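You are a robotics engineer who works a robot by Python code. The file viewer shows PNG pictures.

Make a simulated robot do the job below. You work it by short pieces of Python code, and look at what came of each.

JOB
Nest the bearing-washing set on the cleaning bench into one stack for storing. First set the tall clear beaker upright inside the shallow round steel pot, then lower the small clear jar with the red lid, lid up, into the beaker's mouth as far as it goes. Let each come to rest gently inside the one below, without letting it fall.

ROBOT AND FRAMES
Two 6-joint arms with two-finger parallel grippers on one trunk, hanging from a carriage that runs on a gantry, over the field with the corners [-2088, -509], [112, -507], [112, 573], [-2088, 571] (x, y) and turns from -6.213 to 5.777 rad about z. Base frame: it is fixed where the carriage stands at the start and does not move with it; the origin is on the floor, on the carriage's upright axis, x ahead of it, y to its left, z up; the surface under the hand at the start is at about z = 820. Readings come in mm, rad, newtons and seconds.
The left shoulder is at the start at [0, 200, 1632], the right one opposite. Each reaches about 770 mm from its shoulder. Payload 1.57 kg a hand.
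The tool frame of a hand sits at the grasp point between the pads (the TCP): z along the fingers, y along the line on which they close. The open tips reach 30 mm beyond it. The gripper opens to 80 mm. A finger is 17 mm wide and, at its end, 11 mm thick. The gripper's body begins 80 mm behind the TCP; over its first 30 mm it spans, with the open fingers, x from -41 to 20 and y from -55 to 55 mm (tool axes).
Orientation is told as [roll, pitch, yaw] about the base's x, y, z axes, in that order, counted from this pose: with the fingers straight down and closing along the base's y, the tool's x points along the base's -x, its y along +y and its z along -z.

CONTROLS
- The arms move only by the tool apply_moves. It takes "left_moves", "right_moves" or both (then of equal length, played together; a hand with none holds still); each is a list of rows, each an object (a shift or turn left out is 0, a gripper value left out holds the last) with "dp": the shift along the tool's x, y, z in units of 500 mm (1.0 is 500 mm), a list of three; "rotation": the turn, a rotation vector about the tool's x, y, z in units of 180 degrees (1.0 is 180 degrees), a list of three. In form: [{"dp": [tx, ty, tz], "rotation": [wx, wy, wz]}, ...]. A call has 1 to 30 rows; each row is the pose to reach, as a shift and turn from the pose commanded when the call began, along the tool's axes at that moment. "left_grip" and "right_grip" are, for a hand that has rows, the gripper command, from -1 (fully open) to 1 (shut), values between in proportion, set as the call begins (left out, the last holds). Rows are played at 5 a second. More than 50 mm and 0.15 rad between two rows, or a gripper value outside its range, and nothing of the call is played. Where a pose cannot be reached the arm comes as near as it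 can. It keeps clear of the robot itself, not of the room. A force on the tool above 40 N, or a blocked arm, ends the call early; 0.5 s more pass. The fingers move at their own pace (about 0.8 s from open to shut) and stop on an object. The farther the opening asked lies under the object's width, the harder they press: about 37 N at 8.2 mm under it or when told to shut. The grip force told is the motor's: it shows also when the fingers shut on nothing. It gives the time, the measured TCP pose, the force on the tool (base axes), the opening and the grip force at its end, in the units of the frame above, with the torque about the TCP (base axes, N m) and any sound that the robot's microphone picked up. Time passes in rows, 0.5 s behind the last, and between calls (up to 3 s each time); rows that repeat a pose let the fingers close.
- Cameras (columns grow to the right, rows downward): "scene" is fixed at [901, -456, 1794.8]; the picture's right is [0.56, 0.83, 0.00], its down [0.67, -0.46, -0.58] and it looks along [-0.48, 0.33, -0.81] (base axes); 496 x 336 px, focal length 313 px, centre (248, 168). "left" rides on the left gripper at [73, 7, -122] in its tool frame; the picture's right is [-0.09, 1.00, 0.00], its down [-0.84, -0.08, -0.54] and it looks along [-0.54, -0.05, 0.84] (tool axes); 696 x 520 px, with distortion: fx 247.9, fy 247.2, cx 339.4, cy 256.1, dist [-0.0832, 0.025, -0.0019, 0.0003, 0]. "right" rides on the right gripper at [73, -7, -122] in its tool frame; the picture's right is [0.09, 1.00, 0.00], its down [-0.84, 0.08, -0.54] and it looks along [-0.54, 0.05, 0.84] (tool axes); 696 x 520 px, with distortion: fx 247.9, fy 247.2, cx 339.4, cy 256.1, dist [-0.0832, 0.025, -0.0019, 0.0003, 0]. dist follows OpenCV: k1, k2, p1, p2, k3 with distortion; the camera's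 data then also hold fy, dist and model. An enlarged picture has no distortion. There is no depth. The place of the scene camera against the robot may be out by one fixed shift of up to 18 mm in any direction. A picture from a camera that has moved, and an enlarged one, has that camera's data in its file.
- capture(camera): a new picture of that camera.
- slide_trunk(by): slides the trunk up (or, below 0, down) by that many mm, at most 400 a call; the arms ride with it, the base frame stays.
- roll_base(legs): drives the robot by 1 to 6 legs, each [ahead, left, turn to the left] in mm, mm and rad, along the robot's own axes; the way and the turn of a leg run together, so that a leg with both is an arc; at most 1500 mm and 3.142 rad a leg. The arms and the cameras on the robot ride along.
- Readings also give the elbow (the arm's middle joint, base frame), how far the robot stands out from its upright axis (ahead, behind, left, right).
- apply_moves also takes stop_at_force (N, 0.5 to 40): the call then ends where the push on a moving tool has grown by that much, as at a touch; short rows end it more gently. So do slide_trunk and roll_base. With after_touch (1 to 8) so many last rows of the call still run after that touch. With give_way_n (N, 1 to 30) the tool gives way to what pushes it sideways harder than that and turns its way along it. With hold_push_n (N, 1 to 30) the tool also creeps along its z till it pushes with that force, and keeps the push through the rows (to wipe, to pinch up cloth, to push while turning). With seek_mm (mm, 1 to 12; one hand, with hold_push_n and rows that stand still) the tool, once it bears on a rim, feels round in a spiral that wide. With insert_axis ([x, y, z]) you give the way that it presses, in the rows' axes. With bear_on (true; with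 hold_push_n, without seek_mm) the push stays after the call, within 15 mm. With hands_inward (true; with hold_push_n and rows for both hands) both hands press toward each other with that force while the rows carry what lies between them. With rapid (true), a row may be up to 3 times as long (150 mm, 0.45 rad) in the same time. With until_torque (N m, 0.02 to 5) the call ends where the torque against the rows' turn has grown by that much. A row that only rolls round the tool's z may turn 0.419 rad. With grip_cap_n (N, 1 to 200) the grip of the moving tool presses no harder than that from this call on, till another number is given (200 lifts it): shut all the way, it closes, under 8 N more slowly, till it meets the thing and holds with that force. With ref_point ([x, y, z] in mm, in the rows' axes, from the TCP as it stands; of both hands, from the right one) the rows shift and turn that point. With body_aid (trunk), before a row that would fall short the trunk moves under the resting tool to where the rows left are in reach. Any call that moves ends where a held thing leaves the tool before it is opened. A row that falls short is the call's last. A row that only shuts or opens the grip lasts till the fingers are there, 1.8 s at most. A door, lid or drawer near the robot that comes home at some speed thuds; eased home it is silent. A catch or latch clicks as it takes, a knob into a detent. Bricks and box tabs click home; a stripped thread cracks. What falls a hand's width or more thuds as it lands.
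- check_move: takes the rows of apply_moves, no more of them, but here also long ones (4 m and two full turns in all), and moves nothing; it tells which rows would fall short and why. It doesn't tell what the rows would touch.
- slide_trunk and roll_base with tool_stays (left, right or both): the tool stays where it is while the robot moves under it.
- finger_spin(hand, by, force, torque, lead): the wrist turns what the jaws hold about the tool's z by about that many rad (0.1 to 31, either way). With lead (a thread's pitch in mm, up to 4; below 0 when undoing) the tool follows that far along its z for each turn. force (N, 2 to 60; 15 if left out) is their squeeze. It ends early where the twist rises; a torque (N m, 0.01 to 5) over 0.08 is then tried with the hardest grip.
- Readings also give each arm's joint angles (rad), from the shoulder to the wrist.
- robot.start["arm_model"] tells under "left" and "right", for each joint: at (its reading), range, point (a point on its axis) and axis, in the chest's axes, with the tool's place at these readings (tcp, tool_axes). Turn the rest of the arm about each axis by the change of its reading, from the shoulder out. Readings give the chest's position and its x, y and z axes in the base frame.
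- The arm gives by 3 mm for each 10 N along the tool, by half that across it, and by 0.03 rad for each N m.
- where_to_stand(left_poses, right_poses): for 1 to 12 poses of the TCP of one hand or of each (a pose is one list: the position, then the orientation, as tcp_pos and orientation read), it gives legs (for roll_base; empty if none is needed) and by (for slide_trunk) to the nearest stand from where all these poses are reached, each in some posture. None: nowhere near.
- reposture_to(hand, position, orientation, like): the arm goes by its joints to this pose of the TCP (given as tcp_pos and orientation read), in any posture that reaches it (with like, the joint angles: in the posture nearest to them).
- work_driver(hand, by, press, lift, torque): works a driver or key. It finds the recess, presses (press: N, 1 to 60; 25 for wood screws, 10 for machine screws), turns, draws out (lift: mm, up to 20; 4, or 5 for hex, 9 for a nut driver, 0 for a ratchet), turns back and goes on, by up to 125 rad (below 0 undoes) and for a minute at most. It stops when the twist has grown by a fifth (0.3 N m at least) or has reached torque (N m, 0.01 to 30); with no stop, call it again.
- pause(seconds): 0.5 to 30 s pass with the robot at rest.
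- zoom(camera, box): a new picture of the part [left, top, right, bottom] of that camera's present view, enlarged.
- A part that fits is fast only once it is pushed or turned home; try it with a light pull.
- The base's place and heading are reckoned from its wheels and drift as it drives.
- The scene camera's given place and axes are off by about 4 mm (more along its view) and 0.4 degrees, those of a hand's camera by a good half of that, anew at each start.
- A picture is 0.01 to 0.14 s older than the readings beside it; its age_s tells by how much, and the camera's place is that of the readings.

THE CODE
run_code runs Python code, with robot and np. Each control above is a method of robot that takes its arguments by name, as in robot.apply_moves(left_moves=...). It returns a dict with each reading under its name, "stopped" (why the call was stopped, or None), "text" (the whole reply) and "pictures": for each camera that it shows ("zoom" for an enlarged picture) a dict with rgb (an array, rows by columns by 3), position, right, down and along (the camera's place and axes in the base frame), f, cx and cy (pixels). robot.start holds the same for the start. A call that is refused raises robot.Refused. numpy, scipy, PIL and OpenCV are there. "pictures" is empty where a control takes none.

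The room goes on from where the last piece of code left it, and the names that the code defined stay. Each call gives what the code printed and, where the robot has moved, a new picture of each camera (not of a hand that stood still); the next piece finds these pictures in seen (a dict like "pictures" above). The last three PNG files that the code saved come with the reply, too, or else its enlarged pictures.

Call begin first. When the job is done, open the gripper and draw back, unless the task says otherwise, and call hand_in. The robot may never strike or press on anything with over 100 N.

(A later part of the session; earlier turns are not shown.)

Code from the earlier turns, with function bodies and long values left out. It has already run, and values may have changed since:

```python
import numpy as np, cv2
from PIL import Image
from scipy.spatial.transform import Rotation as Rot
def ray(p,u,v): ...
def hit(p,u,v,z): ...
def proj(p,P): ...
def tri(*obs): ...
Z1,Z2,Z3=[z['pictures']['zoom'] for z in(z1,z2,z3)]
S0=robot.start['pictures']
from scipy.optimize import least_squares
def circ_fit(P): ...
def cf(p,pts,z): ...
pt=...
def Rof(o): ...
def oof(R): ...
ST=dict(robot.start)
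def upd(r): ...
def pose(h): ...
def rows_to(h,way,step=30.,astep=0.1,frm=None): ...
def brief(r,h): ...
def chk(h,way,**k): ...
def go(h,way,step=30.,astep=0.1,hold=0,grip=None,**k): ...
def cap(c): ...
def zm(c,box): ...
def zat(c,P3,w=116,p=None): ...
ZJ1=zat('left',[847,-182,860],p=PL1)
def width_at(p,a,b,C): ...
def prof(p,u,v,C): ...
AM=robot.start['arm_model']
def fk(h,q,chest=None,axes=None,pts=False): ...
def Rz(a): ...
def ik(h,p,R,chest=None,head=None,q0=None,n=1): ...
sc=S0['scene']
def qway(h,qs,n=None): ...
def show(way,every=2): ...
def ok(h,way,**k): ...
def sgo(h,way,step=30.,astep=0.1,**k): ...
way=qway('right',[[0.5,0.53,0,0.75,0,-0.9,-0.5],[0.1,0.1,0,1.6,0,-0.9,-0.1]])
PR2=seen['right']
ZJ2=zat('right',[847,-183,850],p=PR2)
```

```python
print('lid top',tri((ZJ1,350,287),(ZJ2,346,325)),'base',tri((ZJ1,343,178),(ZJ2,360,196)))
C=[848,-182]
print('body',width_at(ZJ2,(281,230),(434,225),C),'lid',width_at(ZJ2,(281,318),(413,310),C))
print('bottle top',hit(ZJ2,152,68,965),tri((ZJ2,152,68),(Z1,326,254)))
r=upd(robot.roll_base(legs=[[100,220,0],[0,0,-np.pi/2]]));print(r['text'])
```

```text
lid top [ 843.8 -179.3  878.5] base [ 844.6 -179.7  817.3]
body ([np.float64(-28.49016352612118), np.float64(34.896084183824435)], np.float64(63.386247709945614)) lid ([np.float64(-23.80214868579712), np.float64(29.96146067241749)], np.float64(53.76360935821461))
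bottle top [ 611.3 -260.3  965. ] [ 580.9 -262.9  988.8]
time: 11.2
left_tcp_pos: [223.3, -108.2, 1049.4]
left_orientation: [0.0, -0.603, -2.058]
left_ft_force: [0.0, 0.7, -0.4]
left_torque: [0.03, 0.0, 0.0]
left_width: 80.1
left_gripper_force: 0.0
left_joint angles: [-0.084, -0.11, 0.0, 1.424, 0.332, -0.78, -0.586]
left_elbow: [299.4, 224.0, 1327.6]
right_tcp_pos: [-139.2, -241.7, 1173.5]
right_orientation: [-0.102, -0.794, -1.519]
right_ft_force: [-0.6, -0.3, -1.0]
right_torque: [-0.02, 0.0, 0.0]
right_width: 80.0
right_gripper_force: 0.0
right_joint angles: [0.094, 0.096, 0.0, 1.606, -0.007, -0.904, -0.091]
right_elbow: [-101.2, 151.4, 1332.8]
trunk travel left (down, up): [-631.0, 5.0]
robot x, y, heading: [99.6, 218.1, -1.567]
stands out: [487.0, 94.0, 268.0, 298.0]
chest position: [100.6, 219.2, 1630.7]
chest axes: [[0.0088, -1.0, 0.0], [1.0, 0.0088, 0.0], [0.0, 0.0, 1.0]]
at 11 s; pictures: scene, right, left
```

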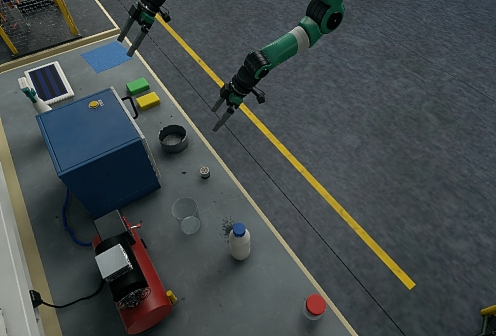

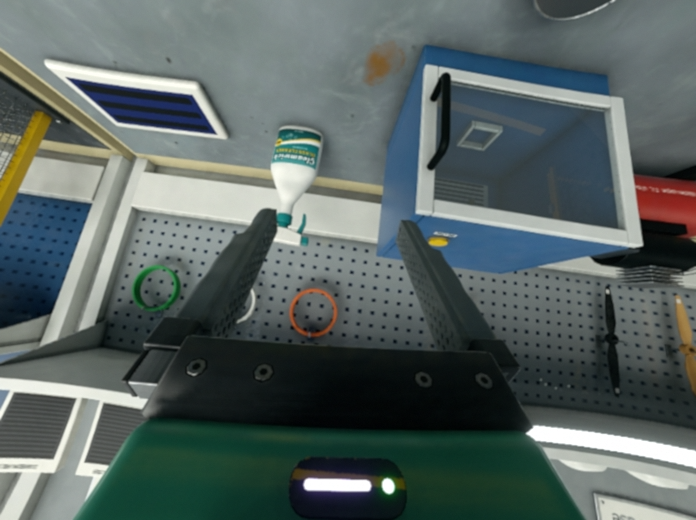

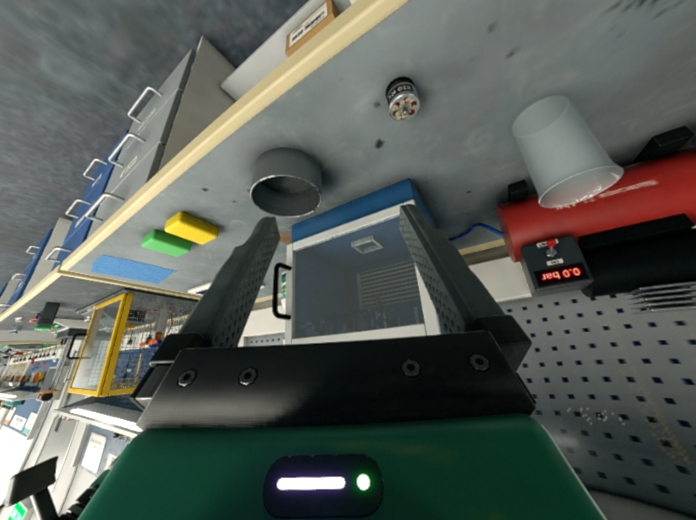

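```python
PL3=seen['left'];PR3=seen['right']
ZP3=zat('left',[57,-232,850],p=PL3)
ZB3=zat('left',[416,-352,885],w=190,p=PL3)
way=qway('right',[[1.45,-0.1,0,2.0,0,-0.7,0]])
show(way,3)
r=sgo('right',way,step=49,astep=.14)
```

```text
[-178.2 -236.8 1179.3] [-0.1, -0.82, -1.61] cam [-160.5  -98.9 1208.9]
[-289.6 -202.2 1199. ] [-0.09, -0.89, -1.88] cam [-235.9  -72.  1218. ]
[-387.8 -139.8 1219.9] [-0.08, -0.97, -2.15] cam [-301.6  -27.1 1228.2]
[-465.9  -54.  1241.9] [-0.06, -1.05, -2.43] cam [-353.1   32.5 1239.5]
[-518.2   48.4 1264.9] [-0.04, -1.12, -2.72] cam [-387.3  102.5 1251.7]
[-541.3  159.9 1288.9] [0.0, -1.2, -3.01] cam [-402.3  178.  1265. ]
[-541.3  159.9 1288.9] [0.0, -1.2, -3.01] cam [-402.3  178.  1265. ]
stopped None | t 14.9 right pos [-541.2, 160.5, 1290.8] ori [-0.006, -1.197, -3.01] F [-0.4, 0.2, 0.4] T [-0.01, -0.01, 0.02] w 80.0 gf 0.2 q [1.452, -0.099, 0.0, 2.005, 0.002, -0.709, -0.003]
at 15 s; pictures: scene, right, 039_zoom.png, 040_zoom.png
```

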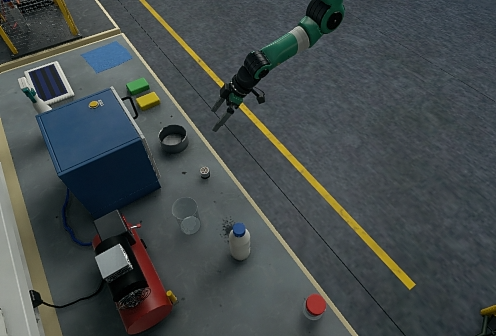

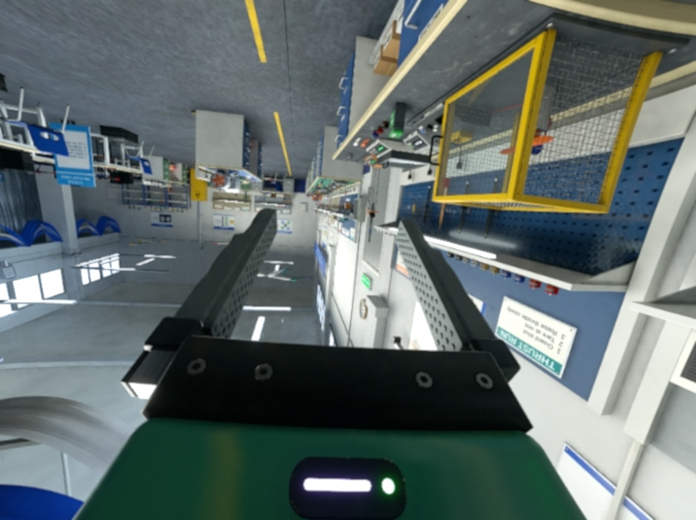

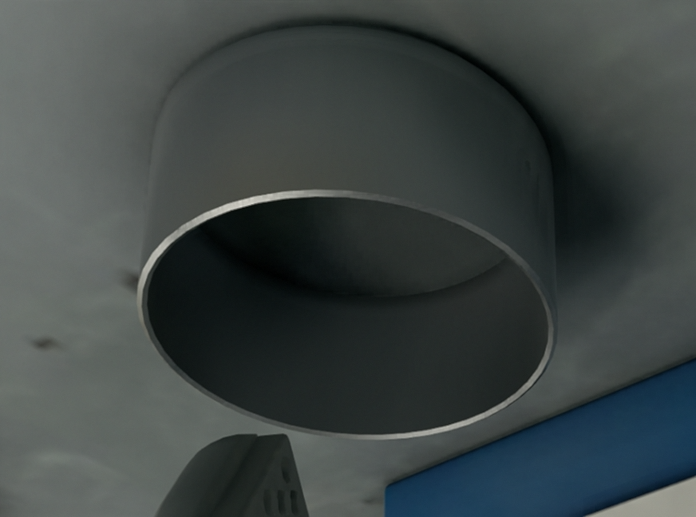

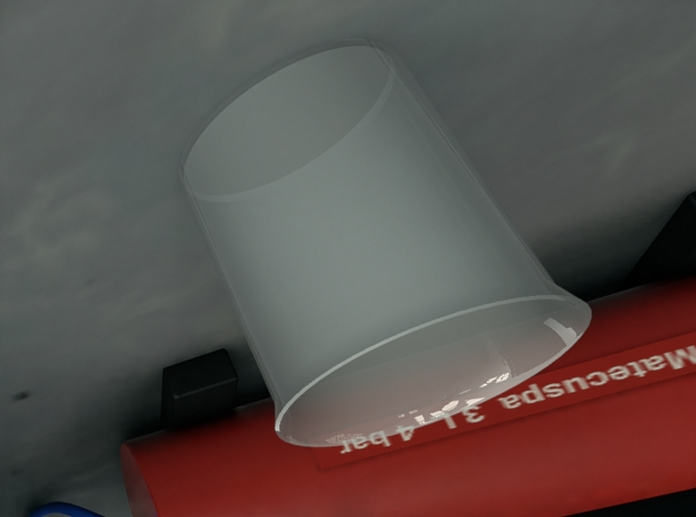

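```python
pr=[(137,298),(152,252),(200,215),(260,195),(320,190),(390,197),(460,218),(520,256),(550,300),(557,335),(540,378),(490,415),(430,436),(370,440),(300,432),(230,407),(175,370),(147,333)]
for zz in (865,870,875,880): print(zz,cf(ZP3,pr,zz),cf(Z3,pt,zz))
print('base near',[hit(ZP3,u,v,820) for u,v in[(200,63),(320,25),(430,42),(500,85)]])
br=[(275,430),(290,400),(330,370),(400,335),(470,308),(540,294),(580,300),(591,316),(570,350),(520,383),(450,416),(380,438),(320,447),(285,442)]
for zz in (940,945,950): print(zz,cf(ZB3,br,zz))
bb=[(181,170),(200,130),(250,85),(310,50),(360,38),(393,55),(385,100),(330,155),(270,188),(215,202)]
print(cf(ZB3,bb,821))
ch=np.array(ST['chest position'])
for dz in(-200,-250,-300,-350):
    for P,o in[([415,-352,910],[0,-.9,-1.57]),([415,-290,960],[0,-.9,-1.57]),([415,-352,1020],[0,-.9,-1.57]),([56,-232,1020],[0,-.9,-1.9]),([56,-232,912],[0,-.9,-1.9])]:
        q,e=ik('left',P,o,chest=ch+[0,0,dz]);print(dz,P,np.round(q,2).tolist(),round(e,1))
```

```text
865 (array([  50.3, -239.2]), np.float64(56.68214649889487), np.float64(0.35217244324716457)) (array([  47.8, -238.1]), np.float64(55.645643936643516), np.float64(0.6023860403631128))
870 (array([  55.2, -234.3]), np.float64(55.51919724779292), np.float64(0.34494691096915725)) (array([  52.4, -239.3]), np.float64(55.34640945645064), np.float64(0.5991467091070766))
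875 (array([  60.1, -229.4]), np.float64(54.356247996667285), np.float64(0.33772137868866386)) (array([  57. , -240.5]), np.float64(55.047174976258496), np.float64(0.5959073778510582))
880 (array([  65. , -224.5]), np.float64(53.193298745562046), np.float64(0.33049584641034596)) (array([  61.6, -241.6]), np.float64(54.747940496066455), np.float64(0.5926680465949957))
base near [array([  54. , -177.7,  820. ]), array([  87.4, -186.5,  820. ]), array([ 106.1, -206.3,  820. ]), array([ 111.6, -227.9,  820. ])]
940 (array([ 417.2, -353.8]), np.float64(39.65037046465175), np.float64(0.44188389643775244))
945 (array([ 413.4, -343.3]), np.float64(38.475196473405504), np.float64(0.428787159732297))
950 (array([ 409.6, -332.8]), np.float64(37.30002248215891), np.float64(0.4156904230268439))
(array([ 414.8, -345.6]), np.float64(33.48123932783687), np.float64(0.5450511201037461))
-200 [415, -352, 910] [0.26, 0.72, 0.0, 0.25, 1.13, -0.21, -1.29] 19.0
-200 [415, -290, 960] [0.32, 0.3, 0.0, 1.19, 0.42, -0.66, -0.55] 0.0
-200 [415, -352, 1020] [0.27, 0.51, 0.0, 1.11, 0.32, -0.76, -0.41] 0.0
-200 [56, -232, 1020] [-0.59, 0.24, 0.0, 1.53, -0.25, -0.91, 0.31] 0.0
-200 [56, -232, 912] [-0.59, 0.32, 0.0, 0.95, -0.49, -0.43, 0.61] 0.0
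-250 [415, -352, 910] [0.27, 0.59, 0.0, 0.69, 0.51, -0.46, -0.65] 0.0
-250 [415, -290, 960] [0.32, 0.28, 0.0, 1.43, 0.34, -0.87, -0.43] 0.0
-250 [415, -352, 1020] [0.27, 0.51, 0.0, 1.32, 0.27, -0.96, -0.33] 0.4
-250 [56, -232, 1020] [-0.58, 0.23, 0.0, 1.68, -0.22, -0.96, 0.27] 16.6
-250 [56, -232, 912] [-0.59, 0.25, 0.0, 1.27, -0.32, -0.67, 0.41] 0.0
-300 [415, -352, 910] [0.27, 0.51, 0.0, 1.06, 0.34, -0.72, -0.43] 0.0
-300 [415, -290, 960] [0.31, 0.27, 0.0, 1.6, 0.3, -0.96, -0.37] 12.5
-300 [415, -352, 1020] [0.27, 0.5, 0.0, 1.43, 0.26, -0.96, -0.3] 23.6
-300 [56, -232, 1020] [-0.57, 0.22, 0.0, 1.79, -0.21, -0.96, 0.24] 38.5
-300 [56, -232, 912] [-0.59, 0.24, 0.0, 1.5, -0.26, -0.87, 0.32] 0.0
-350 [415, -352, 910] [0.27, 0.51, 0.0, 1.28, 0.28, -0.93, -0.35] 0.0
-350 [415, -290, 960] [0.3, 0.26, 0.0, 1.71, 0.28, -0.96, -0.33] 34.5
-350 [415, -352, 1020] [0.26, 0.51, 0.0, 1.52, 0.25, -0.96, -0.27] 45.2
-350 [56, -232, 1020] [-0.57, 0.22, 0.0, 1.88, -0.2, -0.96, 0.21] 59.6
-350 [56, -232, 912] [-0.58, 0.23, 0.0, 1.66, -0.23, -0.96, 0.27] 13.1
at 15 s; pictures: none, as the robot has not moved
```

```python
OB=[0,-1.0,-np.pi/2]
r=sgo('left',[([400,-190,1250],OB)])
r=upd(robot.slide_trunk(by=-240));brief(r,'left')
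r=sgo('left',[([414,-235,945],OB)],step=20)
```

```text
stopped None | t 17.6 left pos [399.2, -190.3, 1247.1] ori [0.003, -1.008, -1.568] F [0.1, 0.1, -0.4] T [-0.01, 0.0, 0.03] w 80.1 gf 0.1 q [0.41, -0.079, 0.0, 1.965, 0.428, -0.963, -0.487]
stopped None | t 21.1 left pos [398.4, -191.1, 1009.2] ori [0.003, -1.006, -1.568] F [-1.6, -0.1, 0.9] T [0.0, -0.02, -0.01] w 80.1 gf 0.1 q [0.41, -0.08, 0.0, 1.962, 0.429, -0.96, -0.489]
stopped None | t 22.5 left pos [413.5, -234.9, 944.2] ori [0.003, -1.008, -1.57] F [0.4, 0.1, 0.2] T [-0.01, -0.04, 0.01] w 80.1 gf 0.1 q [0.396, 0.07, 0.0, 1.522, 0.545, -0.696, -0.66]
at 22 s; pictures: scene, right, left
```

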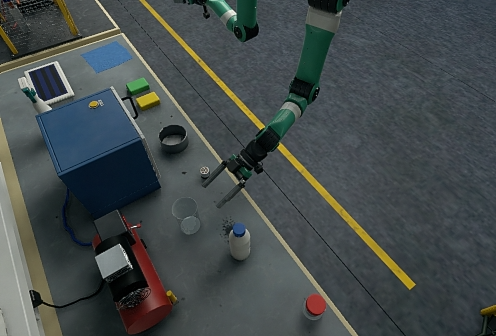

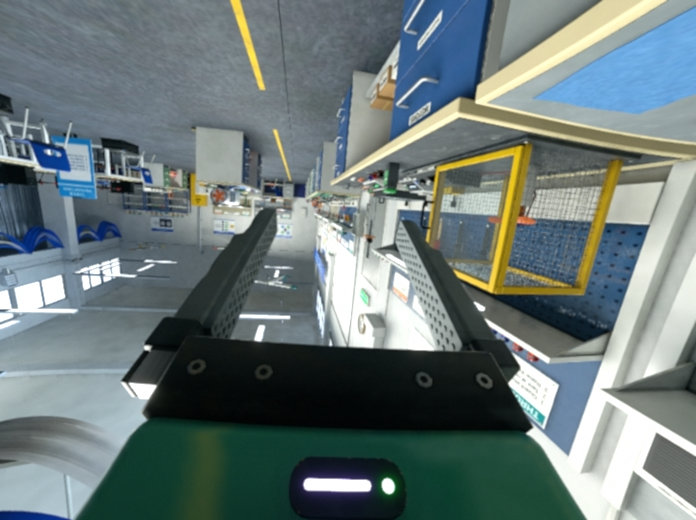

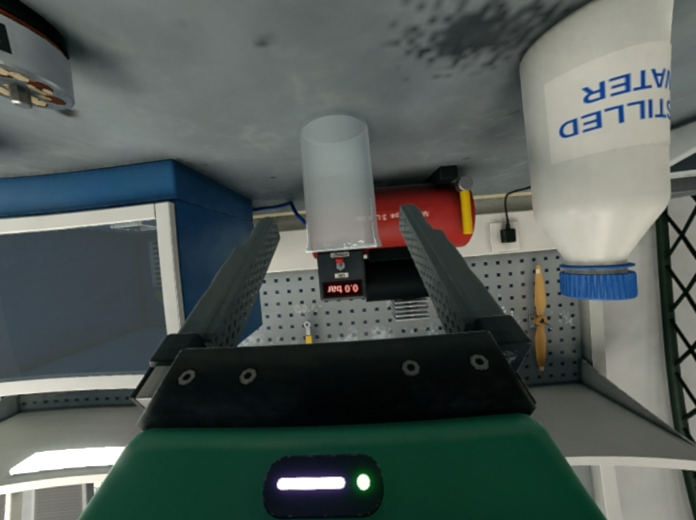

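```python
PL4=seen['left']
ZB4=zm('left',[240,105,440,265])
ZB5=zm('left',[285,180,401,267])
ZB6=zm('left',[280,105,396,192])
```

```text
at 22 s; pictures: 050_zoom.png, 051_zoom.png, 052_zoom.png
```

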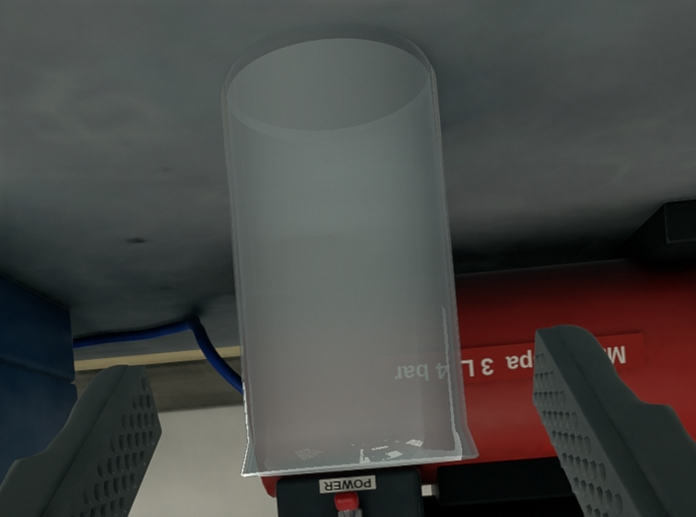

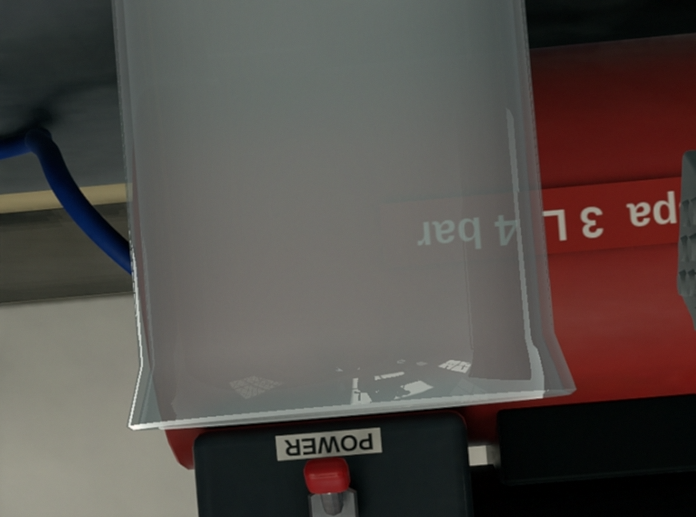

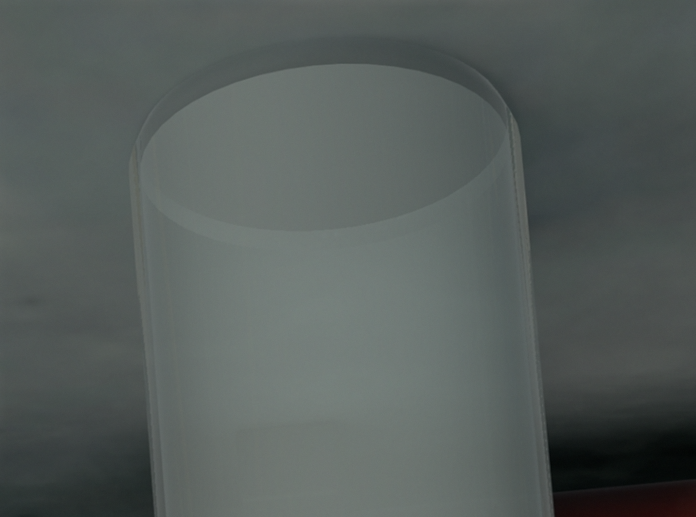

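```python
print(cf(ZB6,[(141,170),(170,110),(250,75),(345,64),(440,76),(495,105),(510,135),(480,180),(400,218),(310,231),(220,222),(165,198)],823))
C=[415,-348]
for p,uv in[(ZB6,(129,165)),(ZB6,(521,138)),(ZB6,(141,170)),(ZB6,(510,135)),(ZB6,(152,500)),(ZB6,(553,500)),(ZB5,(114,10)),(ZB5,(525,10)),(ZB5,(138,360)),(ZB5,(553,330)),(ZB5,(129,428)),(ZB5,(577,392))]: print(uv,prof(p,*uv,C))
p,R=pose('left')
for s in(-1,1):
    for x in(-8.5,8.5): print(s,x,proj(ZB4,p+R@[x,40*s,30])[0],proj(ZB4,p+R@[x,51*s,30])[0])
a=ZB5['rgb'].astype(float)
Image.fromarray(np.hstack([ZB5['rgb'][150:440,105:185],ZB5['rgb'][150:440,505:585]])).resize((640,1160),Image.BICUBIC).save('a.png')
```

```text
(array([ 413.8, -341.1]), np.float64(30.260183221260082), np.float64(1.4172356449776193))
(129, 165) (-36.4, 820.5)
(521, 138) (33.6, 821.6)
(141, 170) (-34.3, 821.3)
(510, 135) (31.8, 820.7)
(152, 500) (-37.0, 879.7)
(553, 500) (34.4, 885.5)
(114, 10) (-36.5, 871.9)
(525, 10) (34.1, 877.7)
(138, 360) (-37.2, 931.8)
(553, 330) (34.6, 932.3)
(129, 428) (-39.6, 943.3)
(577, 392) (37.8, 943.2)
-1 -8.5 [165.9 440.7] [117.7 444.6]
-1 8.5 [148.4 370.9] [ 97.5 375.3]
1 -8.5 [526.4 411.6] [577.4 407.5]
1 8.5 [529.3 338.3] [583.2 333.7]
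at 22 s; pictures: a.png
```

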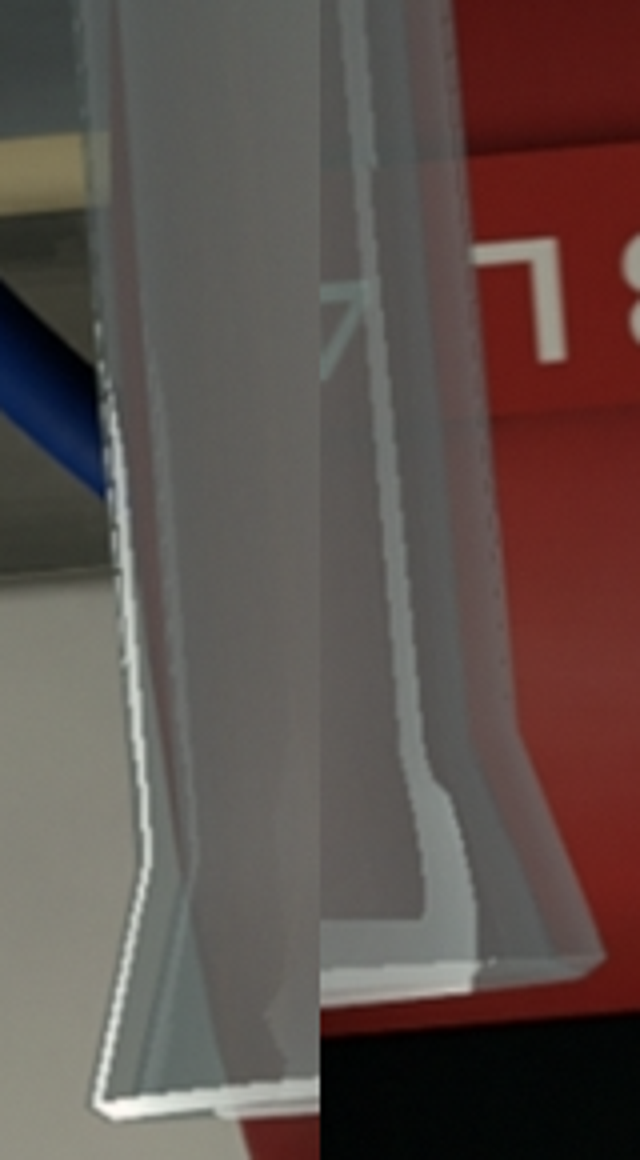

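```python
r=sgo('left',[([413.7,-275,908],OB)],step=20)
r=sgo('left',[([413.7,-347,907],OB)],step=8,stop_at_force=4)
```

```text
stopped None | t 23.6 left pos [414.9, -274.6, 907.1] ori [-0.001, -0.995, -1.575] F [-0.3, 0.4, -0.4] T [0.05, -0.02, 0.0] w 80.1 gf 0.1 q [0.351, 0.237, 0.0, 1.148, 0.658, -0.515, -0.798]
stopped None | t 27.0 left pos [413.6, -347.3, 909.0] ori [-0.002, -0.996, -1.567] F [0.3, 0.7, 0.7] T [0.02, 0.03, -0.03] w 80.1 gf 0.0 q [0.283, 0.606, 0.0, 0.515, 1.052, -0.279, -1.196]
at 27 s; pictures: scene, left
```

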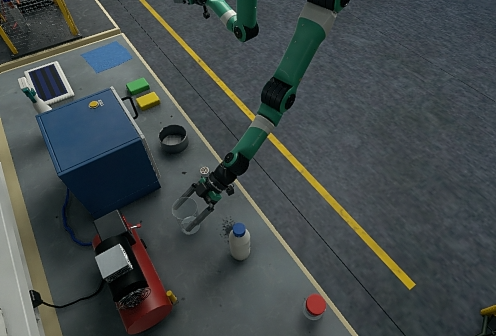

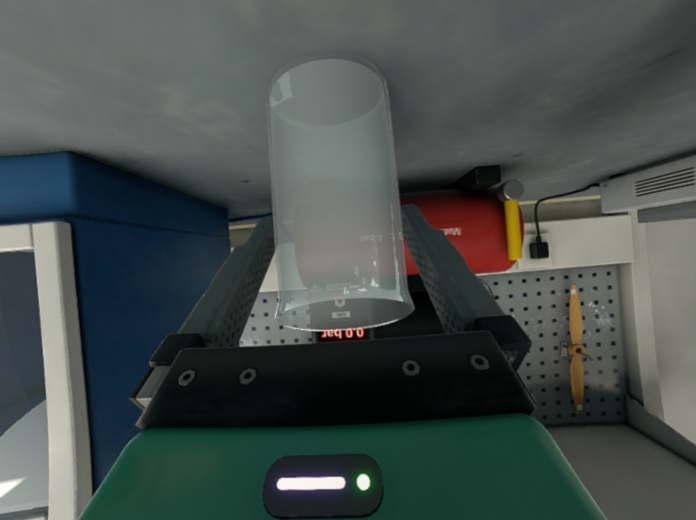

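```python
PL5=seen['left']
for yy in(-343,-347,-351):
    C=[413.7,yy];print(yy,[prof(PL5,*uv,C) for uv in[(274,319),(414,308),(272,200),(399,190)]],[prof(ZB5,*uv,C) for uv in[(129,428),(577,392)]])
def still(h,n=5,grip=None,**k):
    a={h+'_moves':[{'dp':[0,0,0],'rotation':[0,0,0]}]*n}
    if grip is not None:a[h+'_grip']=grip
    r=upd(robot.apply_moves(**a,**k));brief(r,h);return r
r=still('left',8,grip=1,grip_cap_n=18)
```

```text
-343 [(-37.0, 941.0), (38.3, 940.8), (-33.3, 879.1), (35.3, 879.1)] [(-37.4, 943.3), (38.5, 943.3)]
-347 [(-38.3, 941.9), (39.2, 941.7), (-34.5, 878.1), (36.2, 878.2)] [(-38.2, 943.3), (39.0, 943.2)]
-351 [(-39.6, 942.7), (40.1, 942.5), (-35.7, 877.2), (37.0, 877.2)] [(-38.9, 943.2), (39.5, 943.1)]
stopped None | t 29.3 left pos [413.7, -347.4, 909.1] ori [-0.002, -0.996, -1.567] F [0.0, 0.2, 0.0] T [0.01, 0.02, -0.02] w 70.1 gf 17.4 q [0.283, 0.606, 0.0, 0.513, 1.052, -0.279, -1.196]
at 29 s; pictures: scene, left
```

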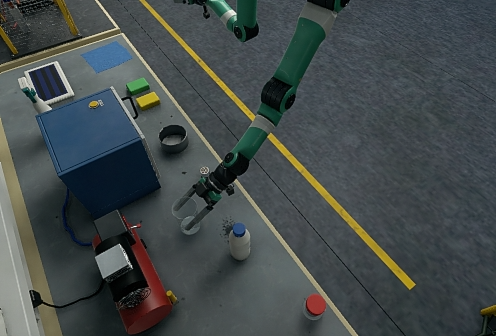

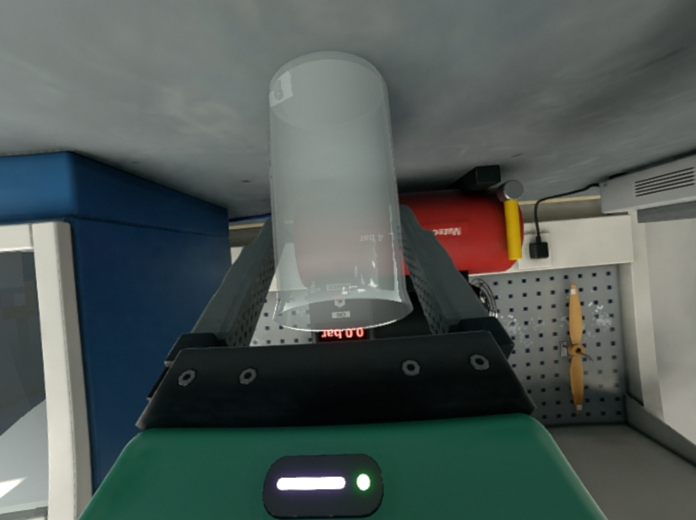

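```python
def pause(h,s=1.0):
    r=upd(robot.pause(seconds=s));print('pause F',ST[h+'_ft_force'],'T',ST[h+'_torque'],'pos',ST[h+'_tcp_pos'],'w',ST[h+'_width']);return r
pause('left')
r=sgo('left',[([413.7,-347,935],OB)],step=6)
r=sgo('left',[([410,-335,1000],OB),([390,-245,1003],OB)],step=15)
pause('left')
```

```text
pause F [-0.3, -0.2, -0.9] T [0.0, -0.04, 0.02] pos [413.7, -347.4, 909.1] w 70.1
stopped None | t 31.9 left pos [412.7, -347.7, 934.8] ori [0.001, -1.007, -1.57] F [0.2, -0.3, -0.5] T [0.05, 0.01, -0.02] w 70.1 gf 17.3 q [0.283, 0.504, 0.0, 0.822, 0.644, -0.414, -0.761]
stopped None | t 34.8 left pos [392.4, -244.0, 1002.1] ori [0.003, -0.995, -1.576] F [0.8, 0.2, -2.2] T [0.01, -0.01, -0.04] w 70.1 gf 17.2 q [0.314, 0.077, 0.0, 1.768, 0.349, -0.906, -0.403]
pause F [0.0, -0.8, -0.8] T [-0.01, 0.01, -0.02] pos [392.4, -244.4, 1002.3] w 70.1
at 36 s; pictures: scene, left
```

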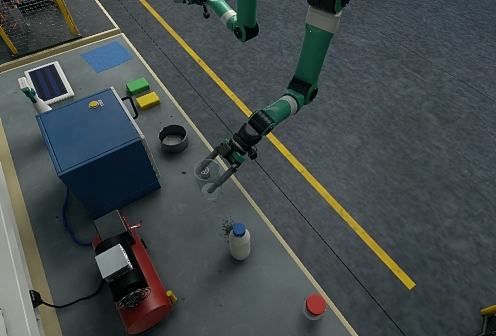

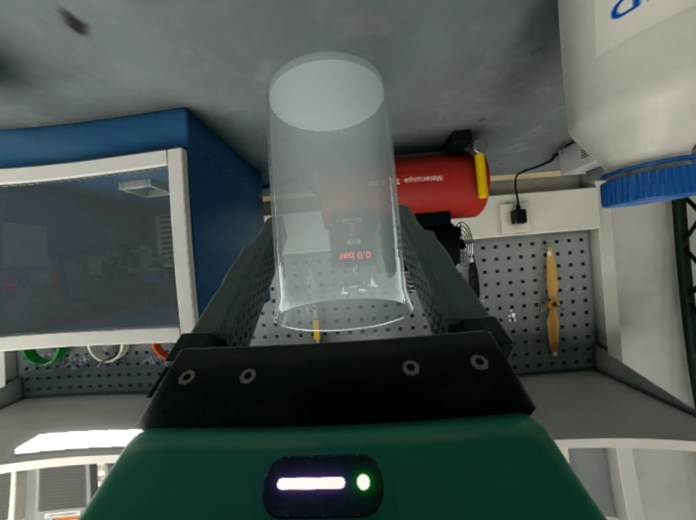

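```python
OP=[0,-0.997,-1.9]
r=sgo('left',[([57,-233,995],OP)],step=20)
ZP4=zm('scene',[135,90,225,165])
```

```text
stopped None | t 39.7 left pos [55.6, -232.9, 994.7] ori [-0.003, -0.998, -1.899] F [0.0, -0.1, -0.4] T [0.02, -0.01, -0.04] w 70.1 gf 17.3 q [-0.593, 0.202, 0.0, 1.571, -0.293, -0.812, 0.346]
at 40 s; pictures: scene, left, 069_zoom.png
```

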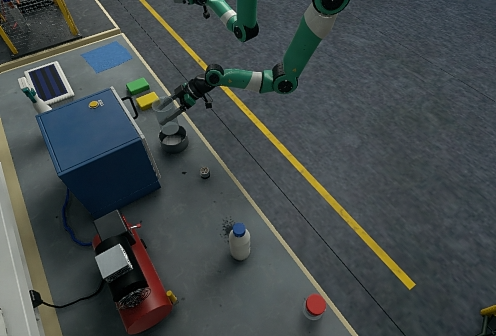

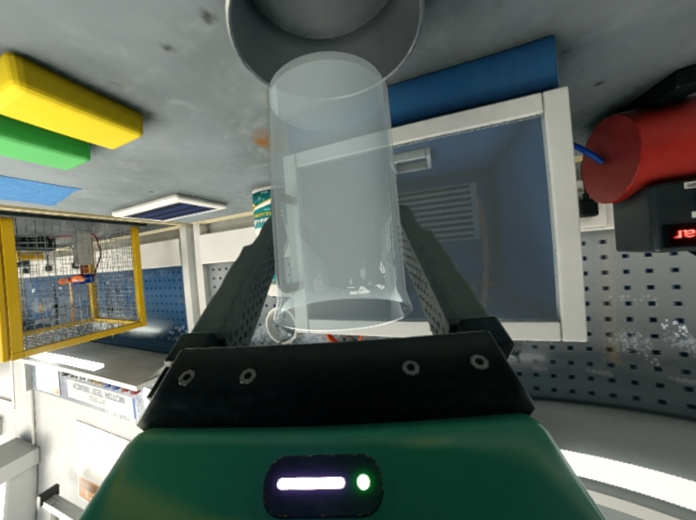

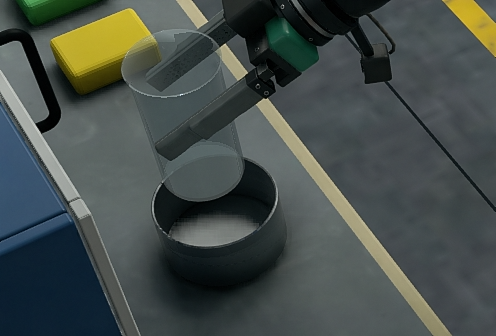

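```python
PL6=seen['left']
print(cf(PL6,[(225,10),(230,40),(247,68),(270,84),(386,80),(408,57),(421,30),(425,5)],871))
print('scene base',cf(ZP4,[(163,183),(180,197),(205,202),(230,193),(243,172),(235,150),(205,142)],906),'pot',cf(ZP4,[(152,207),(160,230),(185,245),(215,247),(250,237),(272,215),(277,192),(265,170),(160,185)],871))
r=sgo('left',[([56,-233,964],OP)],step=8,stop_at_force=3)
```

```text
(array([  59.4, -232.5]), np.float64(55.39584733639926), np.float64(0.6545345017181191))
scene base (array([  50. , -240.8]), np.float64(34.694208813541636), np.float64(0.8586372605171395)) pot (array([  53.5, -239.3]), np.float64(54.20534572695127), np.float64(0.47607194156171))
stopped None | t 41.4 left pos [55.6, -233.5, 964.1] ori [-0.001, -0.999, -1.901] F [-0.3, -0.5, -1.1] T [-0.02, 0.01, 0.01] w 70.1 gf 17.1 q [-0.592, 0.202, 0.0, 1.44, -0.335, -0.686, 0.401]
at 41 s; pictures: scene, left
```

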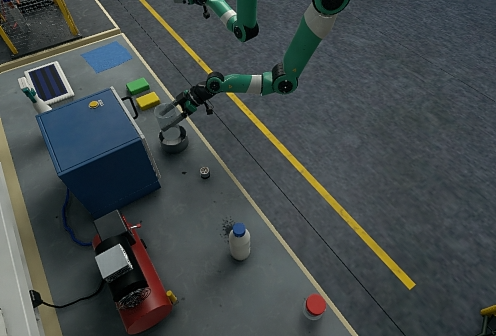

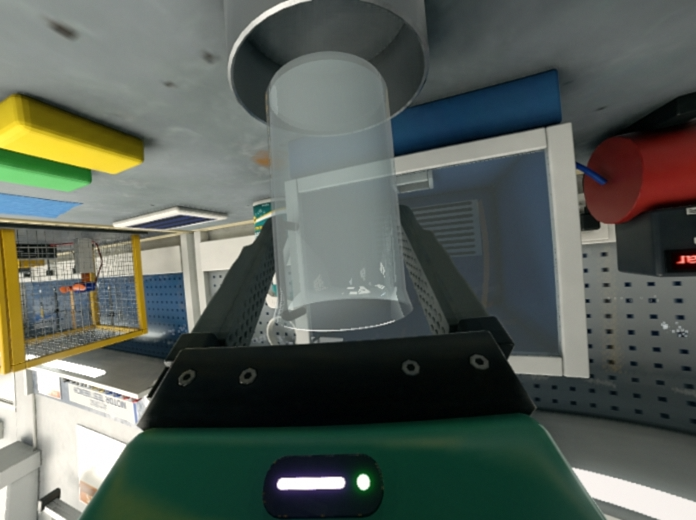

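```python
r=sgo('left',[([58,-232,922],OP)],step=6,stop_at_force=3)
if not r['stopped']:
    r=sgo('left',[([58,-232,905],OP)],step=1.0,stop_at_force=2.5)
    print(r['text'])
pause('left')
```

```text
stopped None | t 43.6 left pos [58.1, -231.8, 921.6] ori [-0.002, -0.999, -1.899] F [-0.3, -0.3, -1.0] T [-0.03, 0.02, 0.02] w 70.1 gf 17.2 q [-0.585, 0.216, 0.0, 1.237, -0.429, -0.51, 0.515]
stopped stopped in row 13 (left hand): the force on the tool changed by as much as was asked; the commanded pose now lies on the row's line, as far along as the tool got | t 46.6 left pos [58.6, -231.9, 912.7] ori [-0.004, -0.999, -1.892] F [-0.7, 0.7, 0.8] T [-0.02, 0.05, 0.0] w 70.1 gf 17.7 q [-0.592, 0.23, 0.0, 1.175, -0.49, -0.471, 0.588]
time: 46.6
left_tcp_pos: [58.6, -231.9, 912.7]
left_orientation: [-0.004, -0.999, -1.892]
left_ft_force: [-0.7, 0.7, 0.8]
left_torque: [-0.02, 0.05, 0.0]
left_width: 70.1
left_gripper_force: 17.7
left_joint angles: [-0.592, 0.23, 0.0, 1.175, -0.49, -0.471, 0.588]
left_elbow: [244.3, 135.4, 1104.8]
right_tcp_pos: [-541.8, 161.4, 1050.6]
right_orientation: [-0.007, -1.196, -3.008]
right_ft_force: [-0.3, 0.1, -0.3]
right_torque: [-0.02, 0.01, -0.01]
right_width: 80.0
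right_gripper_force: 0.1
right_joint angles: [1.45, -0.101, 0.0, 2.0, -0.002, -0.702, 0.0]
right_elbow: [-101.8, 218.7, 1087.7]
left joints allow a turn about the tool's z of: [3.491, -2.443]
trunk travel left (down, up): [-392.0, 244.0]
robot x, y, heading: [99.6, 218.1, -1.567]
stands out: [494.0, 94.0, 287.0, 678.0]
chest position: [100.2, 219.6, 1393.3]
chest axes: [[0.0086, -1.0, 0.0], [1.0, 0.0086, 0.0], [0.0, 0.0, 1.0]]
stopped in row 13 (left hand): the force on the tool changed by as much as was asked; the commanded pose now lies on the row's line, as far along as the tool got
pause F [0.3, 0.1, 0.6] T [0.01, 0.05, 0.02] pos [58.6, -231.9, 912.7] w 70.1
at 48 s; pictures: scene, left
```

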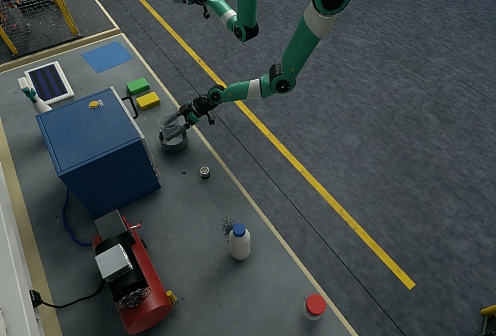

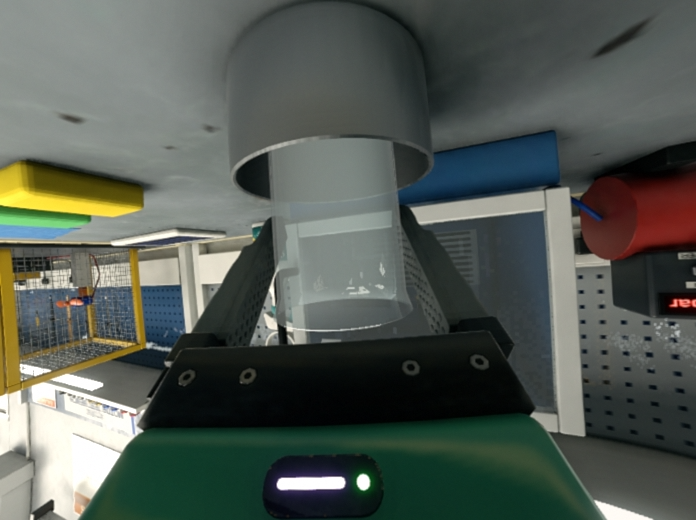

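```python
r=still('left',6,grip=-1)
p,R=pose('left');f=R[:,2].copy();f[2]=0;f/=np.linalg.norm(f)
r=sgo('left',[(p-f*85+[0,0,3],R)],step=8,stop_at_force=4)
r=sgo('left',[(p-f*125+[0,0,60],Rof([0,-0.85,-1.9]))],step=20)
```

```text
stopped None | t 49.2 left pos [58.6, -231.8, 912.7] ori [-0.004, -0.999, -1.892] F [0.0, 0.3, 0.1] T [0.03, 0.01, 0.05] w 80.0 gf 0.1 q [-0.59, 0.23, 0.0, 1.175, -0.49, -0.471, 0.588]
stopped None | t 53.1 left pos [87.4, -152.8, 915.3] ori [-0.004, -0.999, -1.892] F [0.5, -0.5, 0.0] T [-0.01, 0.01, 0.01] w 80.0 gf 0.0 q [-0.675, -0.059, 0.0, 1.553, -0.532, -0.592, 0.648]
left hand would fall short: row 4 (row 4: joint 5 at its end (1 is at the shoulder); short by 14.0 mm and 0.035 rad; another posture of the arm reaches the last pose; with body_aid the robot looks for a place from which the rows are in reach)
Traceback (most recent call last):
  File "code24", line 4, in <module>
    r=sgo('left',[(p-f*125+[0,0,60],Rof([0,-0.85,-1.9]))],step=20)
  File "code10", line 17, in sgo
    raise RuntimeError('not in reach')
RuntimeError: not in reach
at 53 s; pictures: scene, left
```

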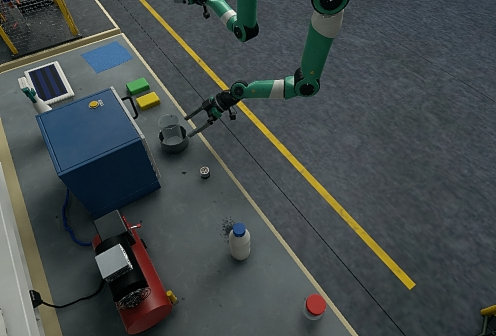

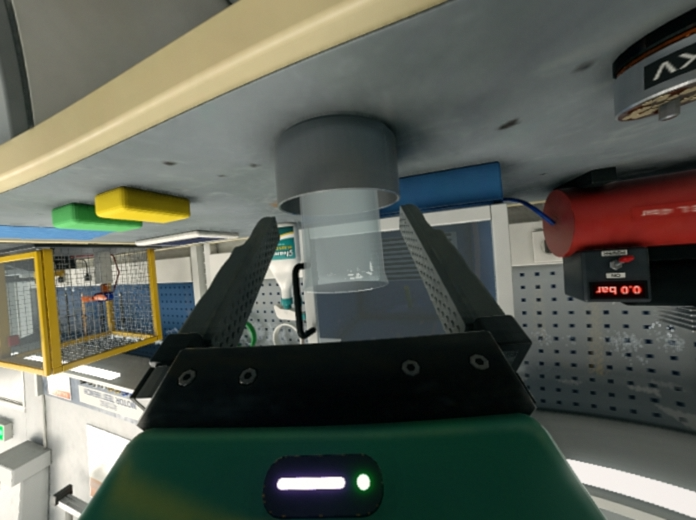

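```python
r=sgo('left',[([115,-110,930],[0,-1.05,-1.9]),([200,-120,1060],[0,-1.2,-1.7])],step=25)
JAR=np.array([845,-180.])
for yb in(0,50):
  for cz in(1391,1340,1290,1240):
    ch=np.array([108,yb,cz]);sh=ch[:2]+[200,0];a=np.arctan2(*(JAR-sh)[::-1]);f=np.array([np.cos(a),np.sin(a),0])
    out=[]
    for P in[np.r_[JAR,852]-f*10,np.r_[JAR,900]-f*100,np.r_[JAR,930]-f*10]:
        q,e=ik('left',P,[0,-0.9,a],chest=ch,head=-np.pi/2,q0=[1.2,.4,0,1,0,-.5,0]);out.append((np.round(q[[1,3,5]],2).tolist(),round(float(e),1)))
    print(yb,cz,round(a,2),out)
```

```text
stopped None | t 55.7 left pos [197.8, -118.3, 1062.1] ori [0.014, -1.195, -1.718] F [-0.1, -0.1, -0.9] T [0.0, 0.0, -0.01] w 80.0 gf 0.1 q [-0.517, -0.379, 0.0, 2.283, -0.496, -0.798, 0.499]
0 1391 -0.32 [([0.65, 0.25, -0.01], 9.1), ([0.08, 1.41, -0.59], 0.0), ([0.4, 1.07, -0.58], 0.0)]
0 1340 -0.32 [([0.44, 0.88, -0.43], 0.0), ([0.06, 1.65, -0.81], 0.0), ([0.38, 1.33, -0.81], 0.0)]
0 1290 -0.32 [([0.39, 1.2, -0.68], 0.0), ([0.07, 1.82, -0.96], 6.5), ([0.38, 1.5, -0.96], 5.9)]
0 1240 -0.32 [([0.38, 1.42, -0.9], 0.0), ([0.05, 1.94, -0.96], 28.5), ([0.38, 1.61, -0.96], 28.6)]
50 1391 -0.4 [([0.68, 0.25, -0.04], 21.5), ([0.15, 1.32, -0.57], 0.0), ([0.49, 0.93, -0.52], 0.0)]
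50 1340 -0.4 [([0.55, 0.7, -0.34], 0.0), ([0.12, 1.57, -0.8], 0.0), ([0.45, 1.22, -0.76], 0.0)]
50 1290 -0.4 [([0.46, 1.08, -0.64], 0.0), ([0.13, 1.75, -0.96], 4.8), ([0.46, 1.41, -0.96], 1.0)]
50 1240 -0.4 [([0.45, 1.31, -0.86], 0.0), ([0.11, 1.87, -0.96], 27.1), ([0.45, 1.51, -0.96], 24.0)]
at 56 s; pictures: scene, left
```

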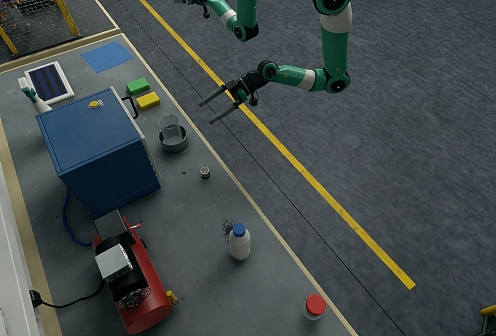

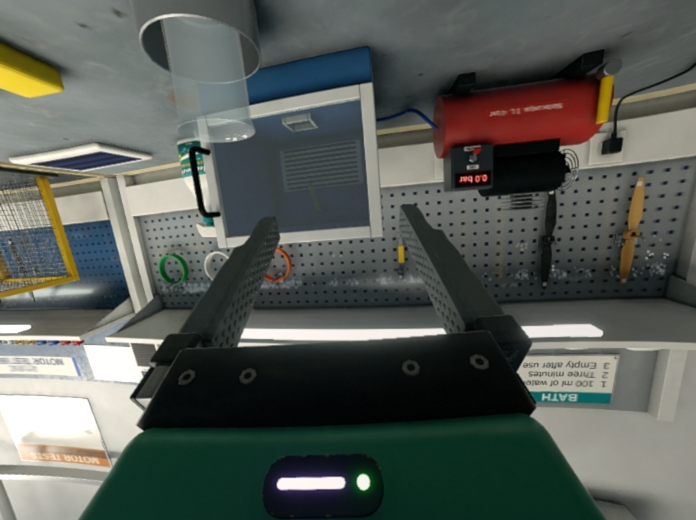

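```python
way=qway('left',[[1.25,-0.05,0,1.9,0,-0.8,0]])
show(way,4)
r=sgo('left',way,step=49,astep=.14)
r=upd(robot.roll_base(legs=[[198,6,0]]));brief(r,'left')
r=upd(robot.slide_trunk(by=-60));brief(r,'left');print(ST['chest position'],ST['robot x, y, heading'])
```

```text
[ 222.9 -130.  1058.3] [0.02, -1.18, -1.65] cam [ 232.1   10.2 1036.6]
[ 333.3 -155.  1043. ] [0.03, -1.14, -1.38] cam [ 303.1  -17.  1027.1]
[ 452.9 -144.3 1030.4] [0.03, -1.11, -1.1] cam [ 385.4  -19.6 1019.4]
[ 569.6  -94.3 1020.5] [0.03, -1.08, -0.82] cam [ 470.3    7.2 1013.4]
[ 670.1   -5.5 1013.4] [0.01, -1.06, -0.53] cam [ 546.8   65.1 1009.3]
[ 726.7   83.6 1010. ] [-0.0, -1.05, -0.31] cam [ 591.5  127.2 1007.4]
stopped None | t 60.2 left pos [724.6, 83.3, 1008.4] ori [-0.013, -1.052, -0.297] F [0.9, 0.5, 0.1] T [0.01, 0.02, 0.02] w 80.0 gf 0.1 q [1.251, -0.056, 0.0, 1.897, 0.002, -0.789, 0.005]
stopped None | t 62.0 left pos [731.9, -114.5, 1008.1] ori [-0.012, -1.052, -0.299] F [-0.6, -0.8, 0.5] T [-0.01, 0.01, 0.02] w 80.0 gf 0.1 q [1.248, -0.056, 0.0, 1.897, -0.005, -0.789, 0.012]
stopped None | t 63.4 left pos [733.7, -115.4, 948.4] ori [-0.012, -1.052, -0.299] F [-0.2, 0.3, 0.2] T [0.0, 0.01, -0.01] w 80.0 gf 0.2 q [1.248, -0.056, 0.0, 1.894, -0.003, -0.785, 0.01]
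[108.1, 21.8, 1333.4] [107.5, 17.6, -1.567]
at 63 s; pictures: scene, right, left
```

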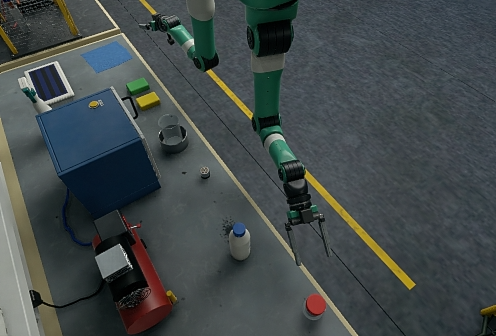

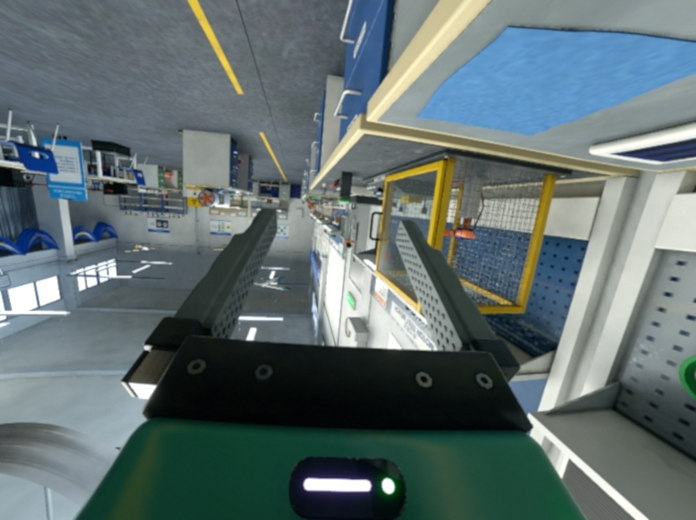

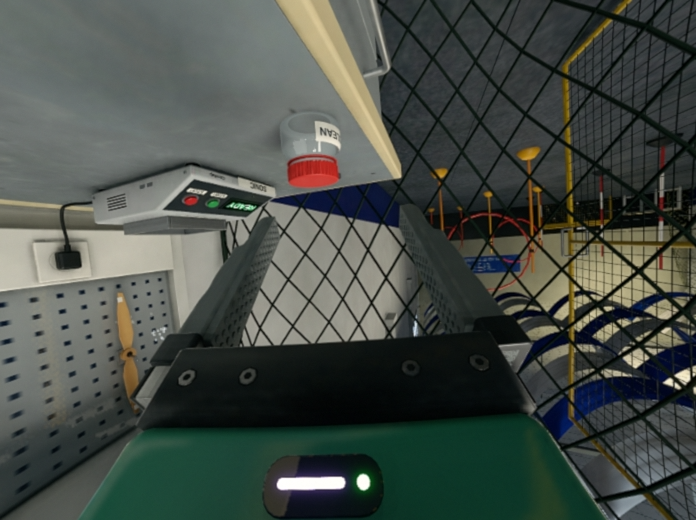

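```python
ZJ3=zat('left',[845,-180,850],p=seen['left'])
aj=-0.36;fj=np.array([np.cos(aj),np.sin(aj),0]);OJ=[0,-0.85,aj]
r=sgo('left',[(np.r_[JAR,890]-fj*85,OJ)],step=15)
PL7=cap('left')
ZJ4=zat('left',[845,-180,850],w=130,p=PL7)
```

```text
stopped None | t 65.0 left pos [764.5, -148.8, 890.0] ori [-0.004, -0.853, -0.352] F [0.7, 0.0, -0.5] T [-0.01, 0.0, 0.02] w 80.0 gf 0.1 q [1.201, 0.164, 0.0, 1.534, -0.005, -0.846, 0.01]
at 65 s; pictures: scene, left, 093_zoom.png, 097_zoom.png
```

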